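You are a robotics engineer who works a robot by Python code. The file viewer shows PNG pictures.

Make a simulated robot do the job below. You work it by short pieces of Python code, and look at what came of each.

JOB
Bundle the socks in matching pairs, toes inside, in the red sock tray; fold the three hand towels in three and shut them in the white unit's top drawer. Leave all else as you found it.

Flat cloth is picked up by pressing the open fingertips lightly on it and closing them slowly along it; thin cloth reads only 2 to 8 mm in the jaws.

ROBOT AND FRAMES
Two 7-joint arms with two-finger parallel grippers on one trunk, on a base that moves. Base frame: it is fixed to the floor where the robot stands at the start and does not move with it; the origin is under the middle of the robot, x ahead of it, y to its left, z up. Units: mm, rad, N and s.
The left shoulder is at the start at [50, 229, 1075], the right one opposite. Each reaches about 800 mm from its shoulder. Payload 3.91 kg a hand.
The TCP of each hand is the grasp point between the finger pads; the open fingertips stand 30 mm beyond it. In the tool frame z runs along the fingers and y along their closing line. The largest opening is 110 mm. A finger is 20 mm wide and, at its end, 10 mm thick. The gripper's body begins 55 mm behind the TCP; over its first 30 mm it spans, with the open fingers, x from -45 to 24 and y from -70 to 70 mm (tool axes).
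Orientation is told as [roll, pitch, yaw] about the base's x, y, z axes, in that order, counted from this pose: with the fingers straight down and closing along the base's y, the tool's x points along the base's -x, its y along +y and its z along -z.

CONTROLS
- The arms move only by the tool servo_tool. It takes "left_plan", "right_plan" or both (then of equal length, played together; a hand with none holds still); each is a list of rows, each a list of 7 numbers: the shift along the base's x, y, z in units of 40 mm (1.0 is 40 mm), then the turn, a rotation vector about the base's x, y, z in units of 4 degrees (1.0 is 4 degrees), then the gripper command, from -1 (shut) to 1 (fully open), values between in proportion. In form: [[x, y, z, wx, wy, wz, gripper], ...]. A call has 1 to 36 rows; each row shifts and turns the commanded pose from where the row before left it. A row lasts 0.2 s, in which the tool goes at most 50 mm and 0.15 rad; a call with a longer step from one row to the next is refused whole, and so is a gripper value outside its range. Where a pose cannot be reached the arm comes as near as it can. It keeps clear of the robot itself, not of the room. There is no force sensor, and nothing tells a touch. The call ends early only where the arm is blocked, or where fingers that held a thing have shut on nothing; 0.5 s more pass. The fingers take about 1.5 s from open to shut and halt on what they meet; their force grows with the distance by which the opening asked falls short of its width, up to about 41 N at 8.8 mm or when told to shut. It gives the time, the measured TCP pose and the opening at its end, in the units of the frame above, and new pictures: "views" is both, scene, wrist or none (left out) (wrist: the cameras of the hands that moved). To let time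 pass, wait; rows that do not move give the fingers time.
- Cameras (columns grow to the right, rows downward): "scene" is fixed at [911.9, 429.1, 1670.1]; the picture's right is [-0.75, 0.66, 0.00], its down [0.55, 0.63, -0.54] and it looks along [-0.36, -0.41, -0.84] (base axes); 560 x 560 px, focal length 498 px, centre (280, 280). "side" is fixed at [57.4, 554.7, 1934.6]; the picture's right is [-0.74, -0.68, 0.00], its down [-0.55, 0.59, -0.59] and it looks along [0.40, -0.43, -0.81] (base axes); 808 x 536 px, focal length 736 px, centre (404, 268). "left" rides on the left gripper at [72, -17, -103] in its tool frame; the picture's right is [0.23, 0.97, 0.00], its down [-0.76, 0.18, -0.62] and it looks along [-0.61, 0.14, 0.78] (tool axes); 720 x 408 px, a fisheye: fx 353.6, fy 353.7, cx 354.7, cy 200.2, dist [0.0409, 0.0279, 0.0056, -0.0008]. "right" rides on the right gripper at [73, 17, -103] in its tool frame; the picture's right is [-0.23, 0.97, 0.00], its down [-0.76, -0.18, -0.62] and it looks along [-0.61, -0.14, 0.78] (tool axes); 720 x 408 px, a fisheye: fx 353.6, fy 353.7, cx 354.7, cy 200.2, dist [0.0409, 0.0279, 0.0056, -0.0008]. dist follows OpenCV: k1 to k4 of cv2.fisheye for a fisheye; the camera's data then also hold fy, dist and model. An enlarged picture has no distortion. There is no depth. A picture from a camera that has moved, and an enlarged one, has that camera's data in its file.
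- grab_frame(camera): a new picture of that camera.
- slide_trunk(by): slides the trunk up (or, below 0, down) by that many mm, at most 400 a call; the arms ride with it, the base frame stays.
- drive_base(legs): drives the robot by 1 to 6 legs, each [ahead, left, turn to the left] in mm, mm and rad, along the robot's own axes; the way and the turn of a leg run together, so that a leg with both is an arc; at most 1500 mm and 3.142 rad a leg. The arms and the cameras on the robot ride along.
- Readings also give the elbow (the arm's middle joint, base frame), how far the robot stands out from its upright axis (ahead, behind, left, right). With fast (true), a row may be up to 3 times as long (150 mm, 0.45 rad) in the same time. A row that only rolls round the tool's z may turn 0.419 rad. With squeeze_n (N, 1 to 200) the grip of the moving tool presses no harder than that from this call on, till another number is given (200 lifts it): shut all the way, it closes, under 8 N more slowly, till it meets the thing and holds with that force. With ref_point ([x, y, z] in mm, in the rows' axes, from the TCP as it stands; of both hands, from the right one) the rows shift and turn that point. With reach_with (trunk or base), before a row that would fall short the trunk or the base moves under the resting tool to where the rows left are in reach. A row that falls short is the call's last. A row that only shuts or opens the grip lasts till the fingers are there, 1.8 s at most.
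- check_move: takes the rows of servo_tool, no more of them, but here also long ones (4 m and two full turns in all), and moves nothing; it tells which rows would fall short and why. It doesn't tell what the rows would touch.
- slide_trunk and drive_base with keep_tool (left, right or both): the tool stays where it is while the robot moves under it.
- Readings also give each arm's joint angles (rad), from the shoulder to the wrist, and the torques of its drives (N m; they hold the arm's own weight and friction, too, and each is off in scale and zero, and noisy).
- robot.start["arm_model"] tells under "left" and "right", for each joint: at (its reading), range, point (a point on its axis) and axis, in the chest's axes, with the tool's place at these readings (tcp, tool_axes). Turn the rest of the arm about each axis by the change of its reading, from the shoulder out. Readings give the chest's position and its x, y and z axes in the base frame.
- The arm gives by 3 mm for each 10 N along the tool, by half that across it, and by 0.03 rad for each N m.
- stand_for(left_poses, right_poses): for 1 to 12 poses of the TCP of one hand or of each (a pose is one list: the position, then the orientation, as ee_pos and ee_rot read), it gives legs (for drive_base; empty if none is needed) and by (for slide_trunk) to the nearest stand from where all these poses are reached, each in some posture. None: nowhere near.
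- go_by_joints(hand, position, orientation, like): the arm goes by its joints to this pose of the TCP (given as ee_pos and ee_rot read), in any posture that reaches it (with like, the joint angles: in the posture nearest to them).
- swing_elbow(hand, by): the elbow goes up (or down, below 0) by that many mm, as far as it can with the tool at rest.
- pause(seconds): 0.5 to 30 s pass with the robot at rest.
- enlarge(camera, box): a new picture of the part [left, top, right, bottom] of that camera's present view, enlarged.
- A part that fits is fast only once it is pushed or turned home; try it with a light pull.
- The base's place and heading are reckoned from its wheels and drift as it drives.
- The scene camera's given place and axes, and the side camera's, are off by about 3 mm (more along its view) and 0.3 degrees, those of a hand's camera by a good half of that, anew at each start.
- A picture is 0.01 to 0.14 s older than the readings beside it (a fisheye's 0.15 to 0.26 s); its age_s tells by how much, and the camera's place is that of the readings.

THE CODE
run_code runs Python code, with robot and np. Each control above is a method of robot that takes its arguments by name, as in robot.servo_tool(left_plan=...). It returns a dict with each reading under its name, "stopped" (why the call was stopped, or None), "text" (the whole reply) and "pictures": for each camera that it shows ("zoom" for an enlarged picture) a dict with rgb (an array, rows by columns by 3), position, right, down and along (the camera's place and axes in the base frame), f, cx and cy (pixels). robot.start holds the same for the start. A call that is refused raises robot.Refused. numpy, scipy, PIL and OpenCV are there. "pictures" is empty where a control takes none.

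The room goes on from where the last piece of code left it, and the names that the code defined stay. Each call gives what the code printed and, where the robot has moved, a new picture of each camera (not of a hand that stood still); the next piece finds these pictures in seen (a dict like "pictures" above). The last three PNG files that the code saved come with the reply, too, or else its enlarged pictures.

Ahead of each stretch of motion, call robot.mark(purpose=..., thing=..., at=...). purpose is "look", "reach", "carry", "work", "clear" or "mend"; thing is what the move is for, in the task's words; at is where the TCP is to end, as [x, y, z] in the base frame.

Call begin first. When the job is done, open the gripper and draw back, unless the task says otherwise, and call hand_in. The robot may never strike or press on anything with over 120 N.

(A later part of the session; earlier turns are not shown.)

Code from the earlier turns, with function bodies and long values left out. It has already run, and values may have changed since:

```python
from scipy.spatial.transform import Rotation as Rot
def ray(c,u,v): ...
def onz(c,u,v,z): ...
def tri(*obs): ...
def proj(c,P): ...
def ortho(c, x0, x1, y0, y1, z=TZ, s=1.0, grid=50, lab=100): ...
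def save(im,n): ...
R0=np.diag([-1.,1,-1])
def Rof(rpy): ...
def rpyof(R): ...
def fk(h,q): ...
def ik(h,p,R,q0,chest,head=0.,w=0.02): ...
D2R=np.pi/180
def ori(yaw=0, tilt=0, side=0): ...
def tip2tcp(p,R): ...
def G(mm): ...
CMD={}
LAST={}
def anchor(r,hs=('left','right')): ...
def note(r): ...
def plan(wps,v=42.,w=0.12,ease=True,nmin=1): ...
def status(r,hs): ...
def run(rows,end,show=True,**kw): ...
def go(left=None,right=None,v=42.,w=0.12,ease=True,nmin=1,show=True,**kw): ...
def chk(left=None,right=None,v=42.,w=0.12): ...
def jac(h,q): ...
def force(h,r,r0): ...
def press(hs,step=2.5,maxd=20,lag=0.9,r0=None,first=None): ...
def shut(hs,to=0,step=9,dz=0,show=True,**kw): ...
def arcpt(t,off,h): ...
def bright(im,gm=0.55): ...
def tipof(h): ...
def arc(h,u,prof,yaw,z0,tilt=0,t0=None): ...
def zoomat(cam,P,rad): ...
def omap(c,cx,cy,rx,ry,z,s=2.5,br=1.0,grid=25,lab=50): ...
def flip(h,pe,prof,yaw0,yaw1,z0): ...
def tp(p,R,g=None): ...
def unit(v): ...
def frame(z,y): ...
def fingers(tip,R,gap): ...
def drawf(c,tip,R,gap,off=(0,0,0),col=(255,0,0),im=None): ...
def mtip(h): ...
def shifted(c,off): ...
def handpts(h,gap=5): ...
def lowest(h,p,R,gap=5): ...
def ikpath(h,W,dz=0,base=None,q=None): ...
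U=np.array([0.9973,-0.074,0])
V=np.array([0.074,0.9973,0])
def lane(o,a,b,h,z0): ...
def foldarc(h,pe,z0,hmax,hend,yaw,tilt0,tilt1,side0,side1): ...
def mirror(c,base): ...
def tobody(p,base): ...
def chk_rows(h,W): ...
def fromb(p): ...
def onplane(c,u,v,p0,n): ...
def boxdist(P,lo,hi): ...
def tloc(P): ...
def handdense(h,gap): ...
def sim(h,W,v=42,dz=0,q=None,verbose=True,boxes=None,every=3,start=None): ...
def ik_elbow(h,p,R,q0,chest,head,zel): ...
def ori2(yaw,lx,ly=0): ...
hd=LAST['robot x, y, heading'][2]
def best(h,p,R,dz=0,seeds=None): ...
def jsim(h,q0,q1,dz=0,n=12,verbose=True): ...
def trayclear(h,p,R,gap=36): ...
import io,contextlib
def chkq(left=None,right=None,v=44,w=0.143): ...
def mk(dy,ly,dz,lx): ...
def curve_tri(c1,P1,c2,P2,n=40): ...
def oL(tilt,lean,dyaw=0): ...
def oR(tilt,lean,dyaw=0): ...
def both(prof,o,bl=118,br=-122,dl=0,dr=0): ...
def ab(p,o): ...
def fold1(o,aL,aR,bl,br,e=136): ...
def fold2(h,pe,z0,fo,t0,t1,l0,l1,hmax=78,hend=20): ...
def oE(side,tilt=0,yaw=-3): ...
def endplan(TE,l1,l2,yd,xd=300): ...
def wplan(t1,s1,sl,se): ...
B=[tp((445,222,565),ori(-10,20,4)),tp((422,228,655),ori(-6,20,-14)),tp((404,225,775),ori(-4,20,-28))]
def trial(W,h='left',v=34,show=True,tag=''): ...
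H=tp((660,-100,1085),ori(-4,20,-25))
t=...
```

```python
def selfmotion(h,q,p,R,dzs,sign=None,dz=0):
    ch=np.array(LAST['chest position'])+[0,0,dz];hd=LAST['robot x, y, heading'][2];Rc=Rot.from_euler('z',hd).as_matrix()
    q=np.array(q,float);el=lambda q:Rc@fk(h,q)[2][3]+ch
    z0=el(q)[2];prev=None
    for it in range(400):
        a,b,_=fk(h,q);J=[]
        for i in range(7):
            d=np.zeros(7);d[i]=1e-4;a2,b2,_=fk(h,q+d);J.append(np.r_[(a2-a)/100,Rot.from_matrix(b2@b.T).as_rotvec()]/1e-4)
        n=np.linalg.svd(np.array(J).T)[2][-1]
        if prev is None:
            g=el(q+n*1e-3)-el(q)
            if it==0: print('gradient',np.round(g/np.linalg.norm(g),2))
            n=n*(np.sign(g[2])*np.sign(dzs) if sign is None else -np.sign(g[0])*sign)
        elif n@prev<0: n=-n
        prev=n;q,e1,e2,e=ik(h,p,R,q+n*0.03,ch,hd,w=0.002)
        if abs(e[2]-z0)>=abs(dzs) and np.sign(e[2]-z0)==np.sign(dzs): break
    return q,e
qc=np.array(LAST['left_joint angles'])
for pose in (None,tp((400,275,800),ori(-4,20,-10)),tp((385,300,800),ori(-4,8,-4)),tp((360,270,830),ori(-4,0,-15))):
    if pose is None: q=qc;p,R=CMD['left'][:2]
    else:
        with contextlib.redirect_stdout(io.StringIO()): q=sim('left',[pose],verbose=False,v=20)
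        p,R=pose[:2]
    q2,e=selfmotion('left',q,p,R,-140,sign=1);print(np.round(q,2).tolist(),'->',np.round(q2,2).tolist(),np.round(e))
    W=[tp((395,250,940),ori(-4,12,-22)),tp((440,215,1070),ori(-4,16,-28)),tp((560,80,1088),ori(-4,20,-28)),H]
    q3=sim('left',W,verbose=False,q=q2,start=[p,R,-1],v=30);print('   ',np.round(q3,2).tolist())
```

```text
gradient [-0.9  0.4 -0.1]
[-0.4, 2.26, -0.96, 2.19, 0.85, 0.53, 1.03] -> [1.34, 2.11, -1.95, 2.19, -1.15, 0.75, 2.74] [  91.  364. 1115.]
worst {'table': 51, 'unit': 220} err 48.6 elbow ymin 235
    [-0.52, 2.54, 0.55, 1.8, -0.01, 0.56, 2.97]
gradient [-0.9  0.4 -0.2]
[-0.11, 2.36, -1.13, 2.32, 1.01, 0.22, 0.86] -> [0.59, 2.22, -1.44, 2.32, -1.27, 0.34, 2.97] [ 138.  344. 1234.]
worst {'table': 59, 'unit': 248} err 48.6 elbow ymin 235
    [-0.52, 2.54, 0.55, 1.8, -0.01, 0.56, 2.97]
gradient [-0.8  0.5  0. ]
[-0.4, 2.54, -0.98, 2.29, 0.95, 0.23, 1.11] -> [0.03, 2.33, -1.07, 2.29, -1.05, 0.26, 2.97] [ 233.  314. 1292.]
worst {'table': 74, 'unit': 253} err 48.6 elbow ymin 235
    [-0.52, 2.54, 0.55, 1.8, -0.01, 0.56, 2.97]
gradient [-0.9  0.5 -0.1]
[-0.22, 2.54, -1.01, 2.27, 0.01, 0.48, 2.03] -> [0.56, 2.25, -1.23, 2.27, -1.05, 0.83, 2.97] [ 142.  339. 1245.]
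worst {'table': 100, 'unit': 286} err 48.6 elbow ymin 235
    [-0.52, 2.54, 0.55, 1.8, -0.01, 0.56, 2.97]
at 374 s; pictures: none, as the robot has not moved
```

```python
chn=np.array(LAST['chest position'])
for tgt,seed in ((tp((385,215,1000),ori(-4,12,-32)),[1.35,2.0,-1.0,2.1,2.3,-1.6,0.3]),(tp((480,160,1080),ori(-4,16,-30)),[1.35,1.5,-0.8,2.0,2.1,-1.7,0.7]),(tp((350,225,900),ori(-4,12,-32)),[1.4,2.3,-1.5,2.3,2.1,-1.4,0.0]),(H,[1.5,0.6,-1.0,1.6,1.7,-1.7,1.2])):
    qT,e1,e2,el=ik('left',tgt[0],tgt[1],np.array(seed),chn,hd,w=0.01);print(np.round(qT,2).tolist(),round(e1,1),el)
    jsim('left',qc,qT,n=8)
```

```text
[1.48, 2.21, -1.18, 2.22, 2.36, -1.55, 0.05] 0.0 [  62.4  350.8 1112.7]
0.0 [405. 224. 774.] [0.27, -0.49, -0.83] elb [ 313.  321. 1256.] {'table': 41, 'unit': 196}
0.12 [460. 274. 793.] [0.42, -0.26, -0.87] elb [ 272.  326. 1269.] {'table': 0, 'unit': 201}
0.25 [490. 316. 822.] [0.49, -0.07, -0.87] elb [ 229.  330. 1272.] {'table': 12, 'unit': 227}
0.38 [497. 342. 851.] [0.48, 0.05, -0.87] elb [ 187.  335. 1264.] {'table': 43, 'unit': 258}
0.5 [489. 347. 877.] [0.43, 0.07, -0.9] elb [ 148.  339. 1247.] {'table': 68, 'unit': 284}
0.62 [473. 330. 900.] [0.37, -0.01, -0.93] elb [ 115.  343. 1222.] {'table': 92, 'unit': 309}
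0.75 [452. 296. 927.] [0.31, -0.17, -0.94] elb [  89.  346. 1190.] {'table': 120, 'unit': 337}
0.88 [424. 254. 961.] [0.24, -0.36, -0.9] elb [  71.  349. 1153.] {'table': 154, 'unit': 371}
1.0 [ 385.  215. 1000.] [0.14, -0.54, -0.83] elb [  62.  351. 1113.] {'table': 196, 'unit': 412}
[1.43, 1.72, -0.81, 2.08, 2.27, -1.6, 0.49] 0.0 [ 205.3  389.2 1107.8]
0.0 [405. 224. 774.] [0.27, -0.49, -0.83] elb [ 313.  321. 1256.] {'table': 41, 'unit': 196}
0.12 [474. 258. 786.] [0.44, -0.31, -0.84] elb [ 272.  336. 1253.] {'table': 0, 'unit': 189}
0.25 [523. 283. 812.] [0.54, -0.16, -0.83] elb [ 236.  350. 1240.] {'table': 0, 'unit': 211}
0.38 [554. 293. 843.] [0.56, -0.09, -0.82] elb [ 208.  361. 1219.] {'table': 29, 'unit': 242}
0.5 [570. 283. 879.] [0.54, -0.09, -0.84] elb [ 189.  371. 1194.] {'table': 64, 'unit': 277}
0.62 [573. 257. 921.] [0.5, -0.18, -0.85] elb [ 181.  379. 1167.] {'table': 105, 'unit': 318}
0.75 [561. 221. 971.] [0.43, -0.3, -0.85] elb [ 182.  384. 1142.] {'table': 153, 'unit': 366}
0.88 [ 530.  185. 1026.] [0.33, -0.43, -0.84] elb [ 191.  387. 1121.] {'table': 208, 'unit': 421}
1.0 [ 480.  160. 1080.] [0.2, -0.52, -0.83] elb [ 205.  389. 1108.] {'table': 261, 'unit': 475}
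[1.5, 2.38, -1.58, 2.3, 2.16, -1.37, -0.21] 0.0 [  20.2  323.7 1104. ]
0.0 [405. 224. 774.] [0.27, -0.49, -0.83] elb [ 313.  321. 1256.] {'table': 41, 'unit': 196}
0.12 [444. 280. 792.] [0.4, -0.25, -0.88] elb [ 271.  322. 1274.] {'table': 12, 'unit': 206}
0.25 [458. 328. 816.] [0.46, -0.05, -0.89] elb [ 225.  324. 1281.] {'table': 18, 'unit': 230}
0.38 [451. 362. 837.] [0.44, 0.09, -0.89] elb [ 178.  325. 1277.] {'table': 38, 'unit': 251}
0.5 [431. 373. 851.] [0.37, 0.13, -0.92] elb [ 132.  326. 1261.] {'table': 57, 'unit': 270}
0.62 [407. 360. 857.] [0.3, 0.06, -0.95] elb [  91.  327. 1234.] {'table': 76, 'unit': 286}
0.75 [385. 326. 863.] [0.25, -0.09, -0.96] elb [  57.  327. 1198.] {'table': 96, 'unit': 299}
0.88 [368. 277. 876.] [0.2, -0.31, -0.93] elb [  33.  326. 1153.] {'table': 113, 'unit': 310}
1.0 [350. 225. 900.] [0.14, -0.54, -0.83] elb [  20.  324. 1104.] {'table': 132, 'unit': 331}
[1.58, 0.6, -0.98, 1.69, 1.56, -1.62, 1.01] 0.0 [ 487.8  219.9 1103. ]
0.0 [405. 224. 774.] [0.27, -0.49, -0.83] elb [ 313.  321. 1256.] {'table': 41, 'unit': 196}
0.12 [471. 244. 759.] [0.45, -0.37, -0.81] elb [ 264.  358. 1216.] {'table': 0, 'unit': 161}
0.25 [535. 244. 753.] [0.55, -0.3, -0.78] elb [ 240.  381. 1159.] {'table': 0, 'unit': 148}
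0.38 [597. 219. 761.] [0.59, -0.28, -0.76] elb [ 244.  388. 1098.] {'table': 0, 'unit': 154}
0.5 [654. 170. 788.] [0.59, -0.31, -0.75] elb [ 277.  380. 1047.] {'table': 0, 'unit': 180}
0.62 [698. 103. 840.] [0.54, -0.39, -0.75] elb [ 330.  357. 1017.] {'table': 18, 'unit': 231}
0.75 [717.  27. 913.] [0.46, -0.47, -0.76] elb [ 392.  321. 1017.] {'table': 91, 'unit': 304}
0.88 [704. -44. 999.] [0.36, -0.5, -0.79] elb [ 449.  274. 1047.] {'table': 179, 'unit': 399}
1.0 [ 660. -100. 1085.] [0.28, -0.44, -0.85] elb [ 488.  220. 1103.] {'table': 241, 'unit': 455}
at 374 s; pictures: none, as the robot has not moved
```

```python
for W in ([tp((392,262,900),ori(-4,20,-20))],[tp((392,262,900),ori(-4,16,-20)),tp((385,290,1000),ori(-4,6,-12))],[tp((385,280,880),ori(-4,10,-14)),tp((380,320,960),ori(-4,0,-4))]):
    q,t=trial(W,v=28)
    for tgt,seed in ((tp((480,160,1085),ori(-4,16,-30)),[1.35,1.5,-0.8,2.0,2.1,-1.7,0.7]),(H,[1.5,0.6,-1.0,1.6,1.7,-1.7,1.2])):
        qT,e1,e2,el=ik('left',tgt[0],tgt[1],np.array(seed),chn,hd,w=0.01)
        jsim('left',q,qT,n=6);print()
```

```text
[0.4, 2.5, -1.2, 2.3, -0.2, 0.6, 2.1] worst {'table': 50, 'unit': 218} err 0.3 elbow ymin 266 | every row is in reach
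0.0 [392. 262. 900.] [0.3, -0.36, -0.88] elb [ 134.  278. 1316.] {'table': 110, 'unit': 322}
0.17 [520. 288. 957.] [0.74, -0.23, -0.63] elb [ 117.  311. 1274.] {'table': 140, 'unit': 353}
0.33 [ 585.  335. 1012.] [0.9, 0.02, -0.44] elb [ 112.  338. 1230.] {'table': 184, 'unit': 401}
0.5 [ 603.  356. 1030.] [0.86, 0.17, -0.48] elb [ 121.  360. 1187.] {'table': 207, 'unit': 423}
0.67 [ 596.  321. 1027.] [0.74, 0.08, -0.67] elb [ 142.  376. 1151.] {'table': 207, 'unit': 420}
0.83 [ 560.  239. 1040.] [0.54, -0.23, -0.81] elb [ 172.  386. 1123.] {'table': 222, 'unit': 435}
1.0 [ 480.  160. 1085.] [0.2, -0.52, -0.83] elb [ 209.  389. 1107.] {'table': 266, 'unit': 480}

0.0 [392. 262. 900.] [0.3, -0.36, -0.88] elb [ 134.  278. 1316.] {'table': 110, 'unit': 322}
0.17 [541. 268. 922.] [0.72, -0.33, -0.62] elb [ 140.  345. 1234.] {'table': 103, 'unit': 316}
0.33 [652. 272. 955.] [0.9, -0.18, -0.4] elb [ 183.  382. 1152.] {'table': 121, 'unit': 334}
0.5 [729. 240. 974.] [0.92, -0.09, -0.38] elb [ 256.  387. 1087.] {'table': 144, 'unit': 357}
0.67 [769. 150. 993.] [0.83, -0.17, -0.53] elb [ 344.  358. 1056.] {'table': 168, 'unit': 381}
0.83 [ 749.   19. 1030.] [0.62, -0.36, -0.7] elb [ 428.  300. 1063.] {'table': 205, 'unit': 421}
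1.0 [ 660. -100. 1085.] [0.28, -0.44, -0.85] elb [ 488.  220. 1103.] {'table': 241, 'unit': 455}

 [0.7, 2.5, -0.9, 2.2, -0.7, 1.2, 2.8] worst {'table': 51, 'unit': 218} err 0.2 elbow ymin 263 | every row is in reach
0.0 [ 385.  290. 1000.] [0.09, -0.21, -0.97] elb [  80.  279. 1288.] {'table': 206, 'unit': 422}
0.17 [ 521.  228. 1084.] [0.66, -0.5, -0.57] elb [  80.  311. 1249.] {'table': 264, 'unit': 477}
0.33 [ 596.  256. 1194.] [0.93, -0.35, -0.07] elb [  89.  338. 1211.] {'table': 309, 'unit': 517}
0.5 [ 624.  322. 1221.] [1.0, -0.01, 0.03] elb [ 109.  360. 1175.] {'table': 317, 'unit': 517}
0.67 [ 628.  331. 1163.] [0.95, 0.09, -0.29] elb [ 136.  376. 1144.] {'table': 317, 'unit': 517}
0.83 [ 587.  252. 1097.] [0.72, -0.19, -0.67] elb [ 170.  385. 1121.] {'table': 275, 'unit': 488}
1.0 [ 480.  160. 1085.] [0.2, -0.52, -0.83] elb [ 209.  389. 1107.] {'table': 266, 'unit': 480}

0.0 [ 385.  290. 1000.] [0.09, -0.21, -0.97] elb [  80.  279. 1288.] {'table': 206, 'unit': 422}
0.17 [ 547.  224. 1059.] [0.62, -0.56, -0.55] elb [ 112.  345. 1216.] {'table': 237, 'unit': 450}
0.33 [ 659.  219. 1152.] [0.87, -0.5, -0.02] elb [ 173.  382. 1146.] {'table': 267, 'unit': 480}
0.5 [ 742.  227. 1182.] [0.96, -0.25, 0.13] elb [ 255.  387. 1094.] {'table': 273, 'unit': 490}
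0.67 [ 796.  164. 1146.] [0.97, -0.19, -0.14] elb [ 346.  358. 1069.] {'table': 236, 'unit': 450}
0.83 [ 775.   25. 1101.] [0.75, -0.38, -0.53] elb [ 429.  300. 1073.] {'table': 215, 'unit': 432}
1.0 [ 660. -100. 1085.] [0.28, -0.44, -0.85] elb [ 488.  220. 1103.] {'table': 241, 'unit': 455}

 [0.5, 2.5, -0.9, 2.2, -0.8, 1.1, 2.9] worst {'table': 52, 'unit': 218} err 0.3 elbow ymin 263 | every row is in reach
0.0 [380. 320. 960.] [-0.0, -0.07, -1.0] elb [ 117.  276. 1310.] {'table': 175, 'unit': 388}
0.17 [ 526.  251. 1027.] [0.62, -0.38, -0.69] elb [ 105.  309. 1269.] {'table': 210, 'unit': 423}
0.33 [ 609.  272. 1137.] [0.94, -0.26, -0.21] elb [ 104.  337. 1226.] {'table': 270, 'unit': 485}
0.5 [ 633.  334. 1175.] [0.99, 0.06, -0.09] elb [ 116.  359. 1185.] {'table': 296, 'unit': 509}
0.67 [ 628.  340. 1131.] [0.92, 0.14, -0.37] elb [ 140.  375. 1150.] {'table': 298, 'unit': 511}
0.83 [ 585.  257. 1081.] [0.69, -0.16, -0.71] elb [ 171.  385. 1123.] {'table': 260, 'unit': 473}
1.0 [ 480.  160. 1085.] [0.2, -0.52, -0.83] elb [ 209.  389. 1107.] {'table': 266, 'unit': 480}

0.0 [380. 320. 960.] [-0.0, -0.07, -1.0] elb [ 117.  276. 1310.] {'table': 175, 'unit': 388}
0.17 [550. 245. 998.] [0.6, -0.45, -0.66] elb [ 131.  344. 1231.] {'table': 179, 'unit': 392}
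0.33 [ 670.  232. 1089.] [0.89, -0.42, -0.15] elb [ 180.  382. 1152.] {'table': 220, 'unit': 433}
0.5 [ 750.  236. 1126.] [0.98, -0.19, 0.01] elb [ 256.  387. 1092.] {'table': 246, 'unit': 459}
0.67 [ 798.  172. 1105.] [0.97, -0.15, -0.22] elb [ 345.  358. 1062.] {'table': 230, 'unit': 444}
0.83 [ 775.   30. 1080.] [0.74, -0.35, -0.57] elb [ 428.  300. 1067.] {'table': 209, 'unit': 427}
1.0 [ 660. -100. 1085.] [0.28, -0.44, -0.85] elb [ 488.  220. 1103.] {'table': 241, 'unit': 455}
at 374 s; pictures: scene, side
```

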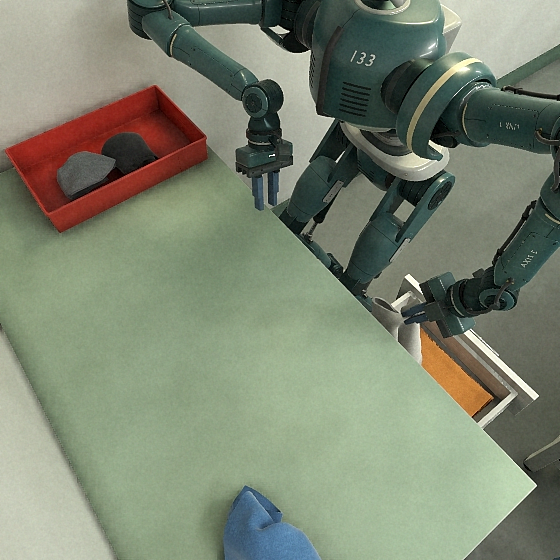

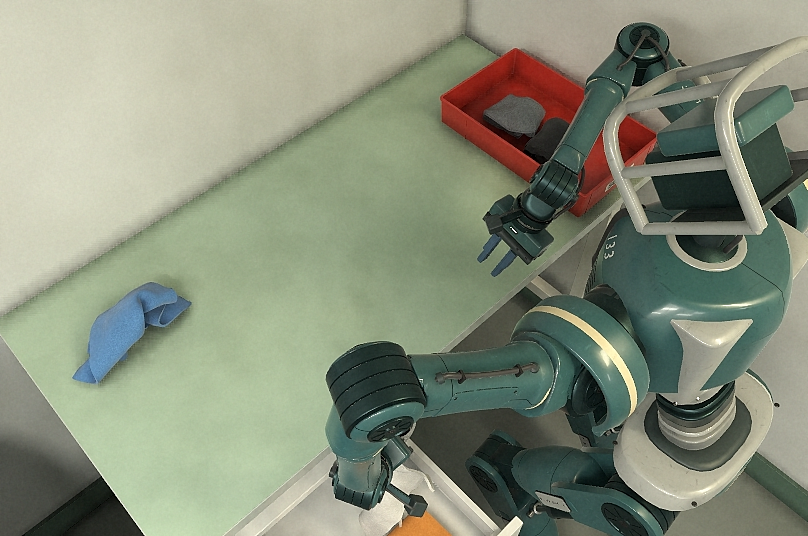

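```python
WL=[tp((396,250,850),ori(-4,20,-23)),tp((394,258,930),ori(-4,22,-22))]
WR=[tp((472,-175,895),oR(16,12),G(30)),tp((475,-255,935),oR(14,8),G(34))]
q,t=trial(WL,v=28);sim('right',WR,every=9);t=chkq(left=WL,right=WR,v=28,w=.12);print(t)
qT,e1,e2,el=ik('left',H[0],H[1],np.array([1.5,0.6,-1.0,1.6,1.7,-1.7,1.2]),chn,hd,w=0.01)
jsim('left',q,qT,n=6)
if 'every row' in t:
    robot.mark(purpose='mend',thing='white hand towel',at=H[0].tolist())
    r=go(left=WL,right=WR,v=28,views='both')
    z1=zoomat('scene',(400,240,800),200);save(z1['rgb'],'z1')
```

```text
[0.7, 2.5, -1.2, 2.3, -0.4, 0.8, 2.4] worst {'table': 51, 'unit': 219} err 0.2 elbow ymin 266 | every row is in reach
5 [ 475. -255.  935.] [1.87, 0.79, -1.66, 2.32, -1.46, 1.27, -0.06] 0.0 [ 381.5 -600.3 1156.1] {'table': 126, 'unit': 466}
worst {'table': 66, 'unit': 351} err 0.0 elbow ymin -600
every row is in reach
0.0 [394. 258. 930.] [0.32, -0.4, -0.86] elb [  82.  282. 1287.] {'table': 135, 'unit': 348}
0.17 [551. 248. 978.] [0.75, -0.43, -0.51] elb [ 113.  347. 1213.] {'table': 157, 'unit': 370}
0.33 [ 665.  253. 1033.] [0.93, -0.28, -0.21] elb [ 173.  383. 1142.] {'table': 172, 'unit': 385}
0.5 [ 743.  232. 1055.] [0.97, -0.14, -0.19] elb [ 256.  387. 1090.] {'table': 197, 'unit': 410}
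0.67 [ 783.  151. 1053.] [0.91, -0.17, -0.39] elb [ 346.  358. 1065.] {'table': 222, 'unit': 435}
0.83 [ 758.   20. 1059.] [0.68, -0.35, -0.65] elb [ 429.  300. 1071.] {'table': 213, 'unit': 430}
1.0 [ 660. -100. 1085.] [0.28, -0.44, -0.85] elb [ 488.  220. 1103.] {'table': 241, 'unit': 455}
left pos [383.9 269.3 954.8] err [-0.5 -0.6 -1. ] rot err [-0.3  0.2 -0.2] gap 4.6 q [0.57, 2.56, -1.2, 2.28, -0.34, 0.78, 2.26] elb [  97.  275. 1301.] tq [-0.79, 8.74, 3.59, -2.63, 0.51, 0.02, -0.05]
right pos [ 470.9 -261.3  963.9] err [0.5 0.6 0.1] rot err [ 0.6 -0.3 -0.1] gap 33.6 q [1.87, 0.8, -1.66, 2.32, -1.46, 1.26, -0.06] elb [ 380. -601. 1156.] tq [10.65, 0.2, 5.72, -1.14, -0.17, -0.07, -0.05]
t 376.4 chest [143.3, -145.1, 1089.0] stopped None
at 377 s; pictures: scene, right, left, side, z1.png
```

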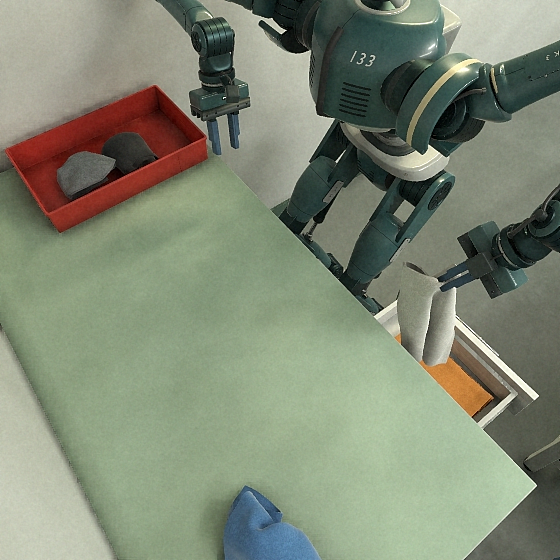

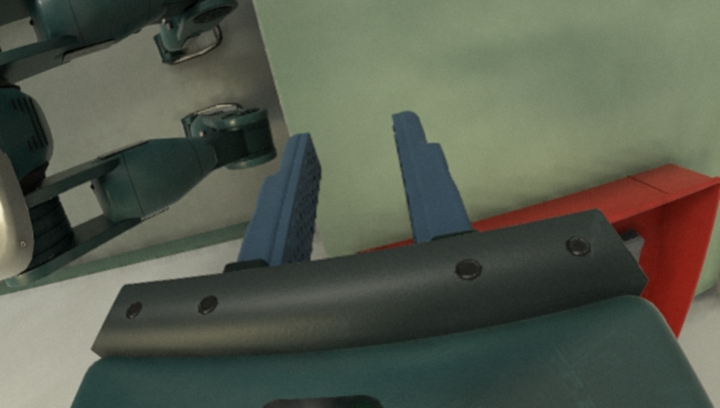

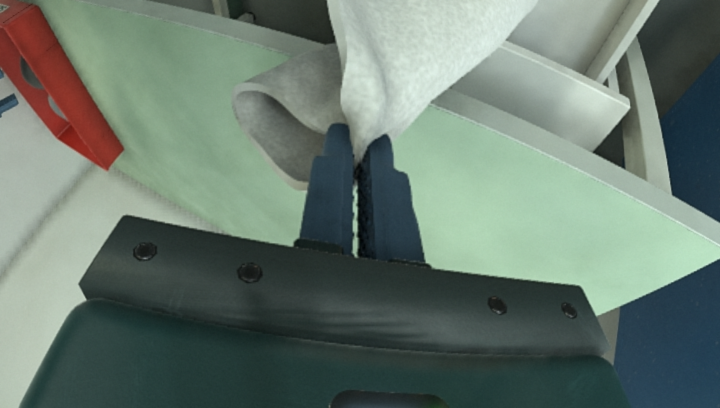

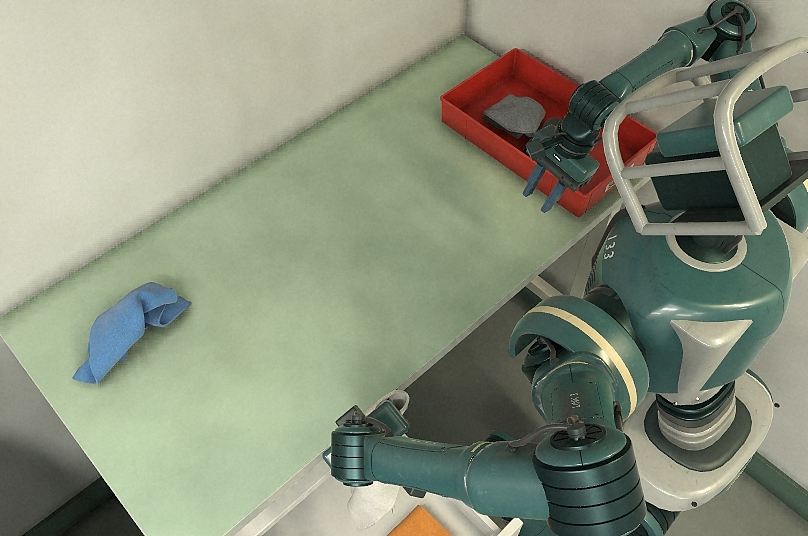

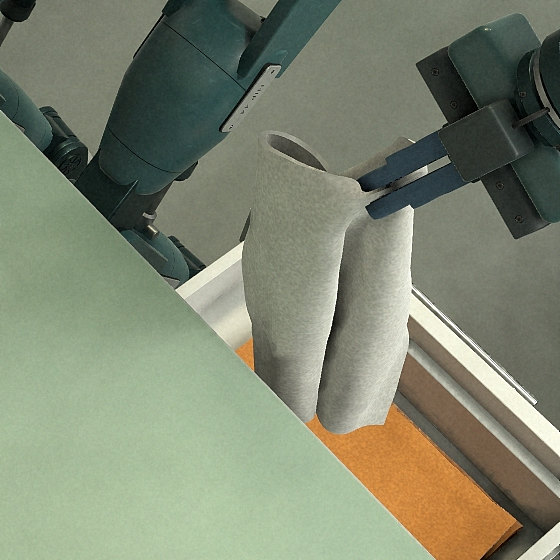

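```python
sd=seen['side'];sc=seen['scene']
print('table right edge',[np.round(onz(sd,u,v,803)) for u,v in((466,36),(500,57))],[np.round(onz(sc,u,v,803)) for u,v in((2,168),(0,172))])
z=robot.enlarge(camera='side',box=[620,0,808,125])['pictures']['zoom'];save(z['rgb'],'z1')
z=robot.enlarge(camera='scene',box=[440,0,560,120])['pictures']['zoom'];save(z['rgb'],'z2')
print('baseboard',[np.round(onz(sc,u,v,0)) for u,v in((510,92),(558,62),(272,222))])
```

```text
table right edge [array([ 987., -680.,  803.]), array([ 874., -673.,  803.])] [array([ 838., -676.,  803.]), array([ 847., -667.,  803.])]
baseboard [array([-1484.,  -466.,     0.]), array([-1906.,  -443.,     0.]), array([  34., -625.,    0.])]
at 378 s; pictures: z1.png, z2.png
```

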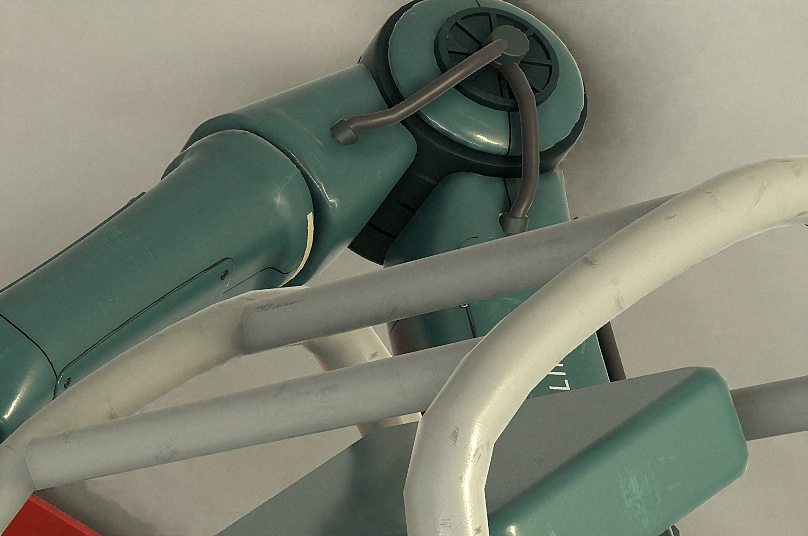

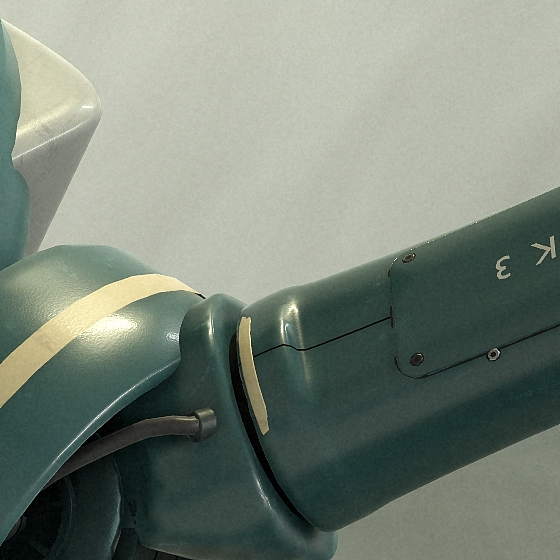

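```python
def rpy(R): return Rot.from_matrix(R@R0.T).as_euler('xyz').tolist()
H=tp((660,-100,1095),ori(-4,20,-25))
qT,e1,e2,el=ik('left',H[0],H[1],np.array([1.5,0.6,-1.0,1.6,1.7,-1.7,1.2]),chn,hd,w=0.01)
print(np.round(Rof(rpy(H[1]))-H[1],3),jsim('left',LAST['left_joint angles'],qT,verbose=False))
robot.mark(purpose='mend',thing='white hand towel',at=H[0].tolist())
try:
    r=robot.go_by_joints(hand='left',position=H[0].tolist(),orientation=rpy(H[1]),like=qT.tolist());note(r);anchor(r,('left',));print(r['text'][:700])
    z1=zoomat('scene',(640,-100,950),220);z2=zoomat('side',(640,-100,950),200);save(z1['rgb'],'z1');save(z2['rgb'],'z2')
except robot.Refused as e: print('refused',e)
```

```text
[[ 0. -0. -0.]
 [-0. -0.  0.]
 [ 0. -0.  0.]] 125
refused it found no way there; nothing moved
at 378 s; pictures: scene, side
```

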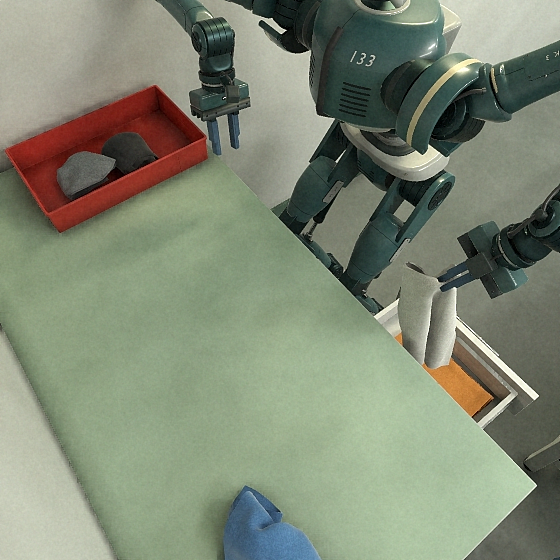

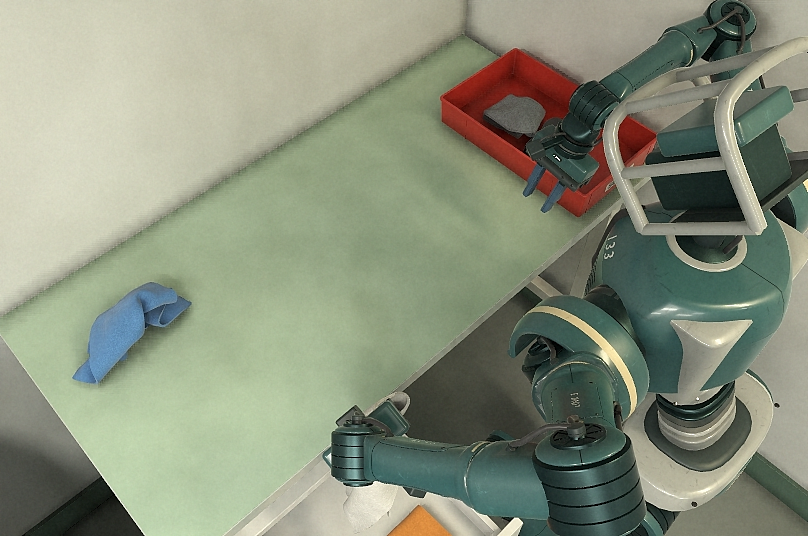

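```python
def jdev(h,q0,q1):
    ch=np.array(LAST['chest position']);Rc=Rot.from_euler('z',hd).as_matrix()
    P=[];Z=[]
    for f in np.linspace(0,1,21):
        p,R,_=fk(h,np.array(q0)*(1-f)+np.array(q1)*f);P.append(Rc@p+ch);Z.append((Rc@R)[2,2])
    P=np.array(P);d=P[-1]-P[0];t=np.clip((P-P[0])@d/(d@d),0,1)
    return round(np.linalg.norm(P-P[0]-np.outer(t,d),axis=1).max()),round(min(P[0,2],P[-1,2])-P[:,2].min()),round(max(Z),2)
q0=LAST['left_joint angles'];out=[]
for tip,tl_,sd_ in (((680,200,1090),30,-15),((700,150,1085),35,-20),((720,120,1085),35,-20),((740,60,1085),35,-22),((660,240,1085),25,-10),((760,100,1085),45,-20)):
    T=tp(tip,ori(-4,tl_,sd_));qT,e1,e2,el=ik('left',T[0],T[1],np.array([1.3,1.0,-1.0,1.7,1.5,-1.2,1.0]),chn,hd,w=0.01)
    print(tip,tl_,np.round(qT,2).tolist(),round(e1,1),jdev('left',q0,qT),jsim('left',q0,qT,verbose=False));out.append((T,qT))
```

```text
(680, 200, 1090) 30 [1.52, 1.22, -0.88, 1.62, 1.63, -1.63, 0.35] 0.0 (177, 0, np.float64(-0.21)) 134
(700, 150, 1085) 35 [1.46, 1.18, -0.88, 1.67, 1.64, -1.47, 0.39] 0.0 (176, 0, np.float64(-0.22)) 134
(720, 120, 1085) 35 [1.49, 1.08, -0.92, 1.64, 1.58, -1.46, 0.44] 0.0 (186, 0, np.float64(-0.21)) 132
(740, 60, 1085) 35 [1.53, 0.94, -0.97, 1.6, 1.53, -1.43, 0.53] 0.0 (201, 0, np.float64(-0.21)) 129
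(660, 240, 1085) 25 [1.55, 1.26, -0.9, 1.59, 1.6, -1.75, 0.31] 0.0 (173, 0, np.float64(-0.21)) 134
(760, 100, 1085) 45 [1.45, 1.05, -0.95, 1.64, 1.47, -1.25, 0.42] 0.0 (169, 0, np.float64(-0.2)) 129
at 378 s; pictures: none, as the robot has not moved
```

```python
T,qT=out[1]
robot.mark(purpose='mend',thing='white hand towel',at=T[0].tolist())
try:
    r=robot.go_by_joints(hand='left',position=T[0].tolist(),orientation=rpy(T[1]),like=qT.tolist());note(r);anchor(r,('left',));print(r['text'][:700])
    z1=zoomat('scene',(690,150,950),220);z2=zoomat('side',(690,150,950),200);save(z1['rgb'],'z1');save(z2['rgb'],'z2')
except robot.Refused as e: print('refused',e)
```

```text
refused it found no way there; nothing moved
at 378 s; pictures: scene, side
```

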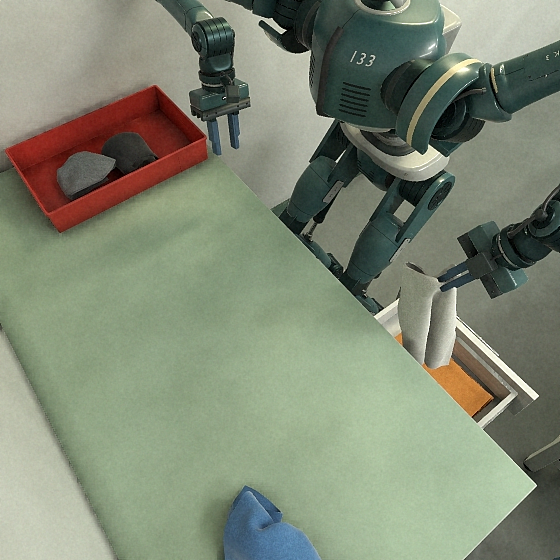

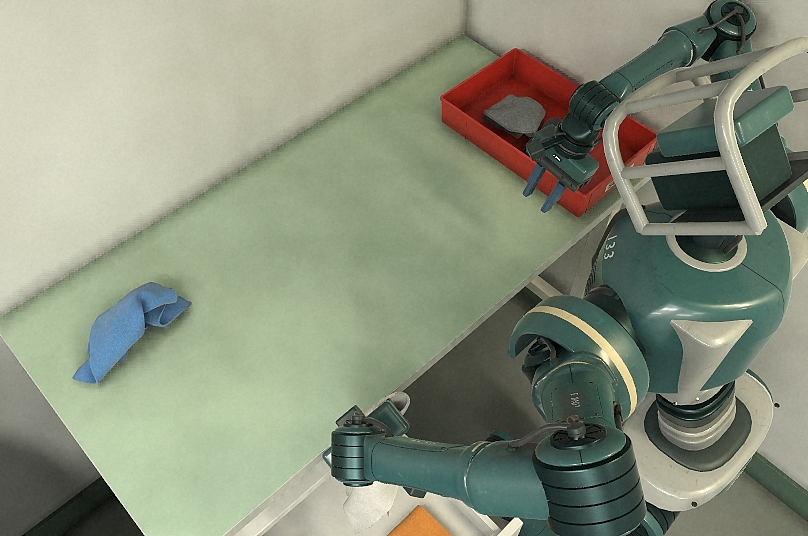

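```python
q0=np.array(LAST['left_joint angles']);Rc=Rot.from_euler('z',hd).as_matrix()
cand=[]
for tip,tl_,sd_ in (((760,180,1085),50,-15),((740,230,1075),50,-10),((760,210,1075),62,-12),((700,280,1075),50,-5)):
    T=tp(tip,ori(-4,tl_,sd_));qT,e1,e2,el=ik('left',T[0],T[1],np.array([1.2,1.3,-1.0,1.8,1.2,-0.8,1.0]),chn,hd,w=0.01)
    print(tip,tl_,np.round(qT,2).tolist(),round(e1,1),jdev('left',q0,qT),jsim('left',q0,qT,verbose=False));cand.append((T,qT))
for T,qT in cand:
    robot.mark(purpose='mend',thing='white hand towel',at=T[0].tolist())
    try:
        r=robot.go_by_joints(hand='left',position=T[0].tolist(),orientation=rpy(T[1]),like=qT.tolist());note(r);anchor(r,('left',));print(r['text'][:700]);break
    except robot.Refused as e: print('refused',e)
```

```text
(760, 180, 1085) 50 [1.41, 1.21, -0.93, 1.64, 1.48, -1.16, 0.29] 0.0 (142, 0, np.float64(-0.19)) 131
(740, 230, 1075) 50 [1.36, 1.34, -0.91, 1.69, 1.47, -1.14, 0.26] 0.0 (120, 0, np.float64(-0.21)) 132
(760, 210, 1075) 62 [1.27, 1.38, -0.95, 1.77, 1.4, -0.82, 0.29] 0.0 (92, 0, np.float64(-0.19)) 129
(700, 280, 1075) 50 [1.31, 1.52, -0.89, 1.77, 1.51, -1.12, 0.24] 0.0 (94, 0, np.float64(-0.22)) 134
refused it found no way there; nothing moved
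refused it found no way there; nothing moved
refused it found no way there; nothing moved
refused it found no way there; nothing moved
at 378 s; pictures: scene, side
```

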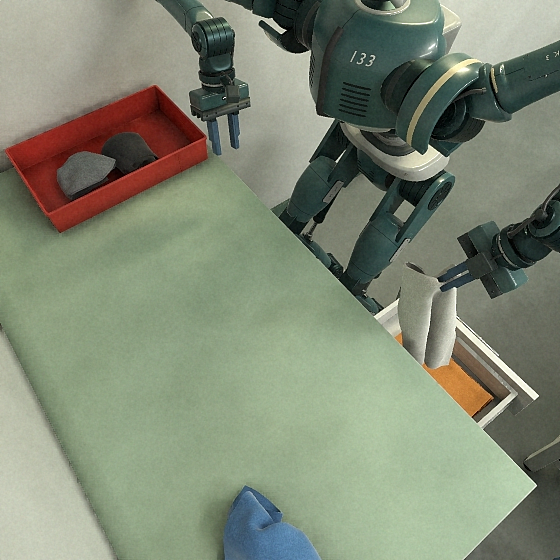

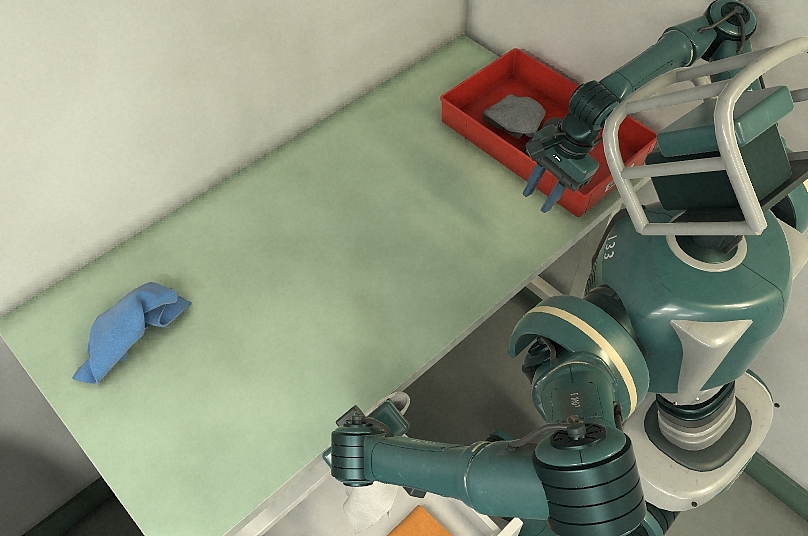

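```python
H=tp((660,-100,1090),ori(-4,20,-25))
res=[]
for t1,l1,y1,z1_ in ((45,-20,270,985),(55,-15,280,1000),(65,-15,270,1010),(50,-5,320,1000),(60,0,330,1000),(70,-10,290,980)):
    for t2,y2 in ((45,200),(60,220)):
        W=[tp((520,y1,z1_),ori(-4,t1,l1)),tp((640,y1-10,z1_+50),ori(-4,t1+8,l1)),tp((720,y2-60,1080),ori(-4,t2-8,-20)),H]
        q,t=trial(W,tag=str((t1,l1,y1,z1_,t2,y2)))
```

```text
(45, -20, 270, 985, 45, 200) [-0.5, 2.5, 0.6, 1.8, -0.0, 0.6, 3.0] worst {'table': 141, 'unit': 356} err 49.4 elbow ymin 236 | left hand would fall short: row 16, 17, 18, 19, 20, 21 (row 16: joint 2, 7 at its end (1 is at the shoulder); short by 33.0 mm and 0.035 rad; another 
(45, -20, 270, 985, 60, 220) [-0.5, 2.5, 0.6, 1.8, -0.0, 0.6, 3.0] worst {'table': 141, 'unit': 356} err 49.4 elbow ymin 236 | left hand would fall short: row 16, 17, 18, 19, 20, 21 (row 16: joint 2, 7 at its end (1 is at the shoulder); short by 8.0 mm and 0.017 rad; another p
(55, -15, 280, 1000, 45, 200) [-0.5, 2.5, 0.6, 1.8, -0.0, 0.6, 3.0] worst {'table': 144, 'unit': 357} err 49.4 elbow ymin 236 | left hand would fall short: row 17, 18, 19, 20, 21, 22 (row 17: joint 2, 7 at its end (1 is at the shoulder); short by 31.0 mm and 0.035 rad; another 
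(55, -15, 280, 1000, 60, 220) [-0.5, 2.5, 0.6, 1.8, -0.0, 0.6, 3.0] worst {'table': 144, 'unit': 357} err 49.4 elbow ymin 236 | left hand would fall short: row 17, 18, 19, 20, 21, 22 (row 17: joint 2, 7 at its end (1 is at the shoulder); short by 7.0 mm and 0.017 rad; another p
(65, -15, 270, 1010, 45, 200) [-0.5, 2.5, 0.6, 1.8, -0.0, 0.6, 3.0] worst {'table': 144, 'unit': 357} err 49.4 elbow ymin 236 | left hand would fall short: row 19, 20, 21, 22, 23, 24 (row 19: joint 2, 7 at its end (1 is at the shoulder); short by 26.0 mm and 0.035 rad; another 
(65, -15, 270, 1010, 60, 220) [-0.5, 2.5, 0.6, 1.8, -0.0, 0.6, 3.0] worst {'table': 144, 'unit': 357} err 49.4 elbow ymin 236 | left hand would fall short: row 19, 20, 21, 22, 23 (row 19: joint 2, 7 at its end (1 is at the shoulder); short by 37.0 mm and 0.07 rad; another postu
(50, -5, 320, 1000, 45, 200) [-0.5, 2.5, 0.6, 1.8, -0.0, 0.6, 3.0] worst {'table': 144, 'unit': 358} err 49.4 elbow ymin 236 | left hand would fall short: row 18, 19, 20, 21, 22, 23 (row 18: joint 2, 7 at its end (1 is at the shoulder); short by 34.0 mm and 0.052 rad; another 
(50, -5, 320, 1000, 60, 220) [-0.5, 2.5, 0.6, 1.8, -0.0, 0.6, 3.0] worst {'table': 144, 'unit': 358} err 49.4 elbow ymin 236 | left hand would fall short: row 18, 19, 20, 21, 22, 23 (row 18: joint 2, 7 at its end (1 is at the shoulder); short by 12.0 mm and 0.017 rad; another 
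(60, 0, 330, 1000, 45, 200) [-0.5, 2.5, 0.6, 1.8, -0.0, 0.6, 3.0] worst {'table': 144, 'unit': 356} err 49.4 elbow ymin 236 | left hand would fall short: row 20, 21, 22, 23, 24, 25 (row 20: joint 2, 7 at its end (1 is at the shoulder); short by 34.0 mm and 0.052 rad; another 
(60, 0, 330, 1000, 60, 220) [-0.5, 2.5, 0.6, 1.8, -0.0, 0.6, 3.0] worst {'table': 144, 'unit': 356} err 49.4 elbow ymin 236 | left hand would fall short: row 20, 21, 22, 23, 24, 25 (row 20: joint 2, 7 at its end (1 is at the shoulder); short by 12.0 mm and 0.035 rad; another 
(70, -10, 290, 980, 45, 200) [-0.5, 2.5, 0.6, 1.8, -0.0, 0.6, 3.0] worst {'table': 137, 'unit': 352} err 49.4 elbow ymin 236 | left hand would fall short: row 21, 22, 23, 24, 25, 26 (row 21: joint 2, 7 at its end (1 is at the shoulder); short by 29.0 mm and 0.035 rad; another 
(70, -10, 290, 980, 60, 220) [-0.5, 2.5, 0.6, 1.8, -0.0, 0.6, 3.0] worst {'table': 137, 'unit': 352} err 49.4 elbow ymin 236 | left hand would fall short: row 20, 21, 22, 23, 24, 25 (row 20: joint 2, 7 at its end (1 is at the shoulder); short by 8.0 mm and 0.017 rad; another p
at 378 s; pictures: scene, side
```

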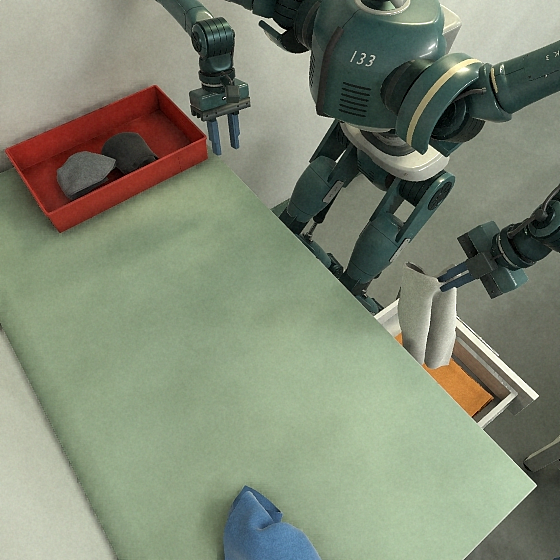

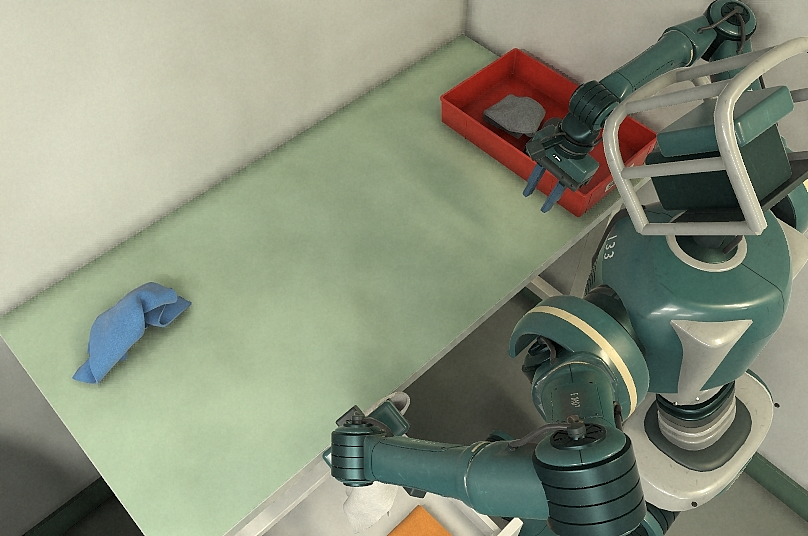

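```python
def o3(yaw,tilt,ly,lx=0): return Rot.from_rotvec(-V*lx*D2R+U*ly*D2R).as_matrix()@ori(yaw,tilt)
W1=[tp((400,255,1000),o3(-35,20,-24,6)),tp((425,240,1070),o3(-75,20,-20,16))]
q,t=trial(W1,v=28)
for d in (-120,-180):
    q2,e=selfmotion('left',q,W1[-1][0],W1[-1][1],d);print(np.round(q,2).tolist(),'->',np.round(q2,2).tolist(),np.round(e))
    W2=[tp((500,200,1090),o3(-135,18,-22,14)),tp((552,135,1085),o3(-184,14,-25,4))]
    W3=[tp((550,110,1030),o3(-184,15,-22,0)),tp((545,30,950),o3(-184,16,-15,0)),tp((540,-50,875),o3(-184,18,-5,0)),tp((535,-125,822),o3(-184,18,5,0))]
    q3=sim('left',W2+W3,q=q2,start=[W1[-1][0],W1[-1][1],-1],v=30,every=3)
```

```text
[1.1, 2.3, -0.9, 2.0, -0.4, 1.4, 1.7] worst {'table': 151, 'unit': 364} err 0.0 elbow ymin 283 | every row is in reach
gradient [ 0.   0.4 -0.9]
[1.08, 2.3, -0.93, 2.0, -0.43, 1.4, 1.67] -> [1.77, 2.07, -1.2, 2.0, -0.73, 1.65, 2.06] [ 102.  370. 1070.]
3 [ 446.4  232.8 1079.1] [1.78, 1.92, -1.2, 1.91, -0.74, 1.73, 1.86] 0.0 [ 147.5  383.2 1077.7] {'table': 269, 'unit': 485}
6 [ 472.4  218.9 1087.4] [1.79, 1.73, -1.2, 1.82, -0.77, 1.81, 1.61] 0.0 [ 204.2  389.9 1089.3] {'table': 275, 'unit': 490}
9 [ 497.2  202.  1090.1] [1.8, 1.55, -1.2, 1.74, -0.82, 1.89, 1.34] 0.0 [ 256.7  386.3 1101.3] {'table': 279, 'unit': 492}
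12 [ 525.2  178.9 1088.9] [1.78, 1.38, -1.21, 1.65, -0.86, 1.95, 1.06] 0.0 [ 309.1  373.1 1112.3] {'table': 278, 'unit': 491}
15 [ 549.1  148.2 1086.5] [1.84, 1.21, -1.29, 1.59, -0.91, 1.98, 0.77] 0.0 [ 353.8  352.4 1127.6] {'table': 277, 'unit': 490}
18 [ 550.3  114.  1037.6] [1.79, 1.14, -1.39, 1.67, -0.95, 1.91, 0.69] 0.0 [ 374.7  341.  1124.1] {'table': 228, 'unit': 441}
21 [546.7  55.1 972.5] [1.7, 1.04, -1.46, 1.8, -1.05, 1.75, 0.82] 0.0 [ 403.6  321.8 1113.4] {'table': 164, 'unit': 377}
24 [542.6  -8.6 912. ] [1.63, 0.83, -1.55, 1.83, -1.17, 1.63, 1.0] 0.0 [ 449.7  277.7 1102.5] {'table': 104, 'unit': 324}
27 [538.5 -74.1 856.2] [1.57, 0.56, -1.65, 1.74, -1.28, 1.59, 1.17] 0.0 [ 494.9  205.3 1088.2] {'table': 50, 'unit': 293}
30 [ 535. -125.  822.] [1.54, 0.33, -1.71, 1.59, -1.33, 1.59, 1.27] 0.0 [ 516.1  136.6 1076.3] {'table': 15, 'unit': 292}
worst {'table': 15, 'unit': 290} err 0.0 elbow ymin 137
gradient [ 0.   0.4 -0.9]
[1.08, 2.3, -0.93, 2.0, -0.43, 1.4, 1.67] -> [2.33, 2.02, -1.53, 2.0, -0.86, 1.85, 2.25] [ 150.  373. 1010.]
3 [ 446.4  232.8 1079.1] [2.34, 1.88, -1.6, 1.91, -0.84, 1.86, 2.0] 0.0 [ 180.2  383.7 1035.1] {'table': 269, 'unit': 485}
6 [ 472.4  218.9 1087.4] [2.33, 1.72, -1.67, 1.82, -0.81, 1.87, 1.67] 0.0 [ 218.2  389.3 1069.9] {'table': 275, 'unit': 490}
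9 [ 497.2  202.  1090.1] [2.3, 1.56, -1.72, 1.74, -0.81, 1.88, 1.34] 0.0 [ 255.4  386.4 1103.3] {'table': 279, 'unit': 492}
12 [ 525.2  178.9 1088.9] [2.24, 1.39, -1.74, 1.65, -0.8, 1.88, 1.0] 0.0 [ 296.4  374.6 1133.8] {'table': 278, 'unit': 491}
15 [ 549.1  148.2 1086.5] [2.18, 1.22, -1.73, 1.59, -0.82, 1.88, 0.69] 0.0 [ 337.8  354.4 1157.9] {'table': 277, 'unit': 490}
18 [ 550.3  114.  1037.6] [2.08, 1.14, -1.77, 1.67, -0.86, 1.81, 0.61] 0.0 [ 362.2  341.8 1157.7] {'table': 228, 'unit': 441}
21 [546.7  55.1 972.5] [1.99, 1.03, -1.83, 1.8, -0.94, 1.62, 0.74] 0.0 [ 394.6  320.8 1155.9] {'table': 164, 'unit': 377}
24 [542.6  -8.6 912. ] [1.89, 0.81, -1.89, 1.83, -1.03, 1.47, 0.92] 0.0 [ 444.9  272.5 1155.5] {'table': 104, 'unit': 324}
27 [538.5 -74.1 856.2] [1.8, 0.51, -1.95, 1.74, -1.1, 1.39, 1.09] 0.0 [ 494.   193.7 1146.6] {'table': 50, 'unit': 293}
30 [ 535. -125.  822.] [1.74, 0.27, -1.98, 1.59, -1.12, 1.4, 1.2] 0.0 [ 515.6  121.2 1133.1] {'table': 15, 'unit': 292}
worst {'table': 15, 'unit': 290} err 0.0 elbow ymin 121
at 378 s; pictures: scene, side
```

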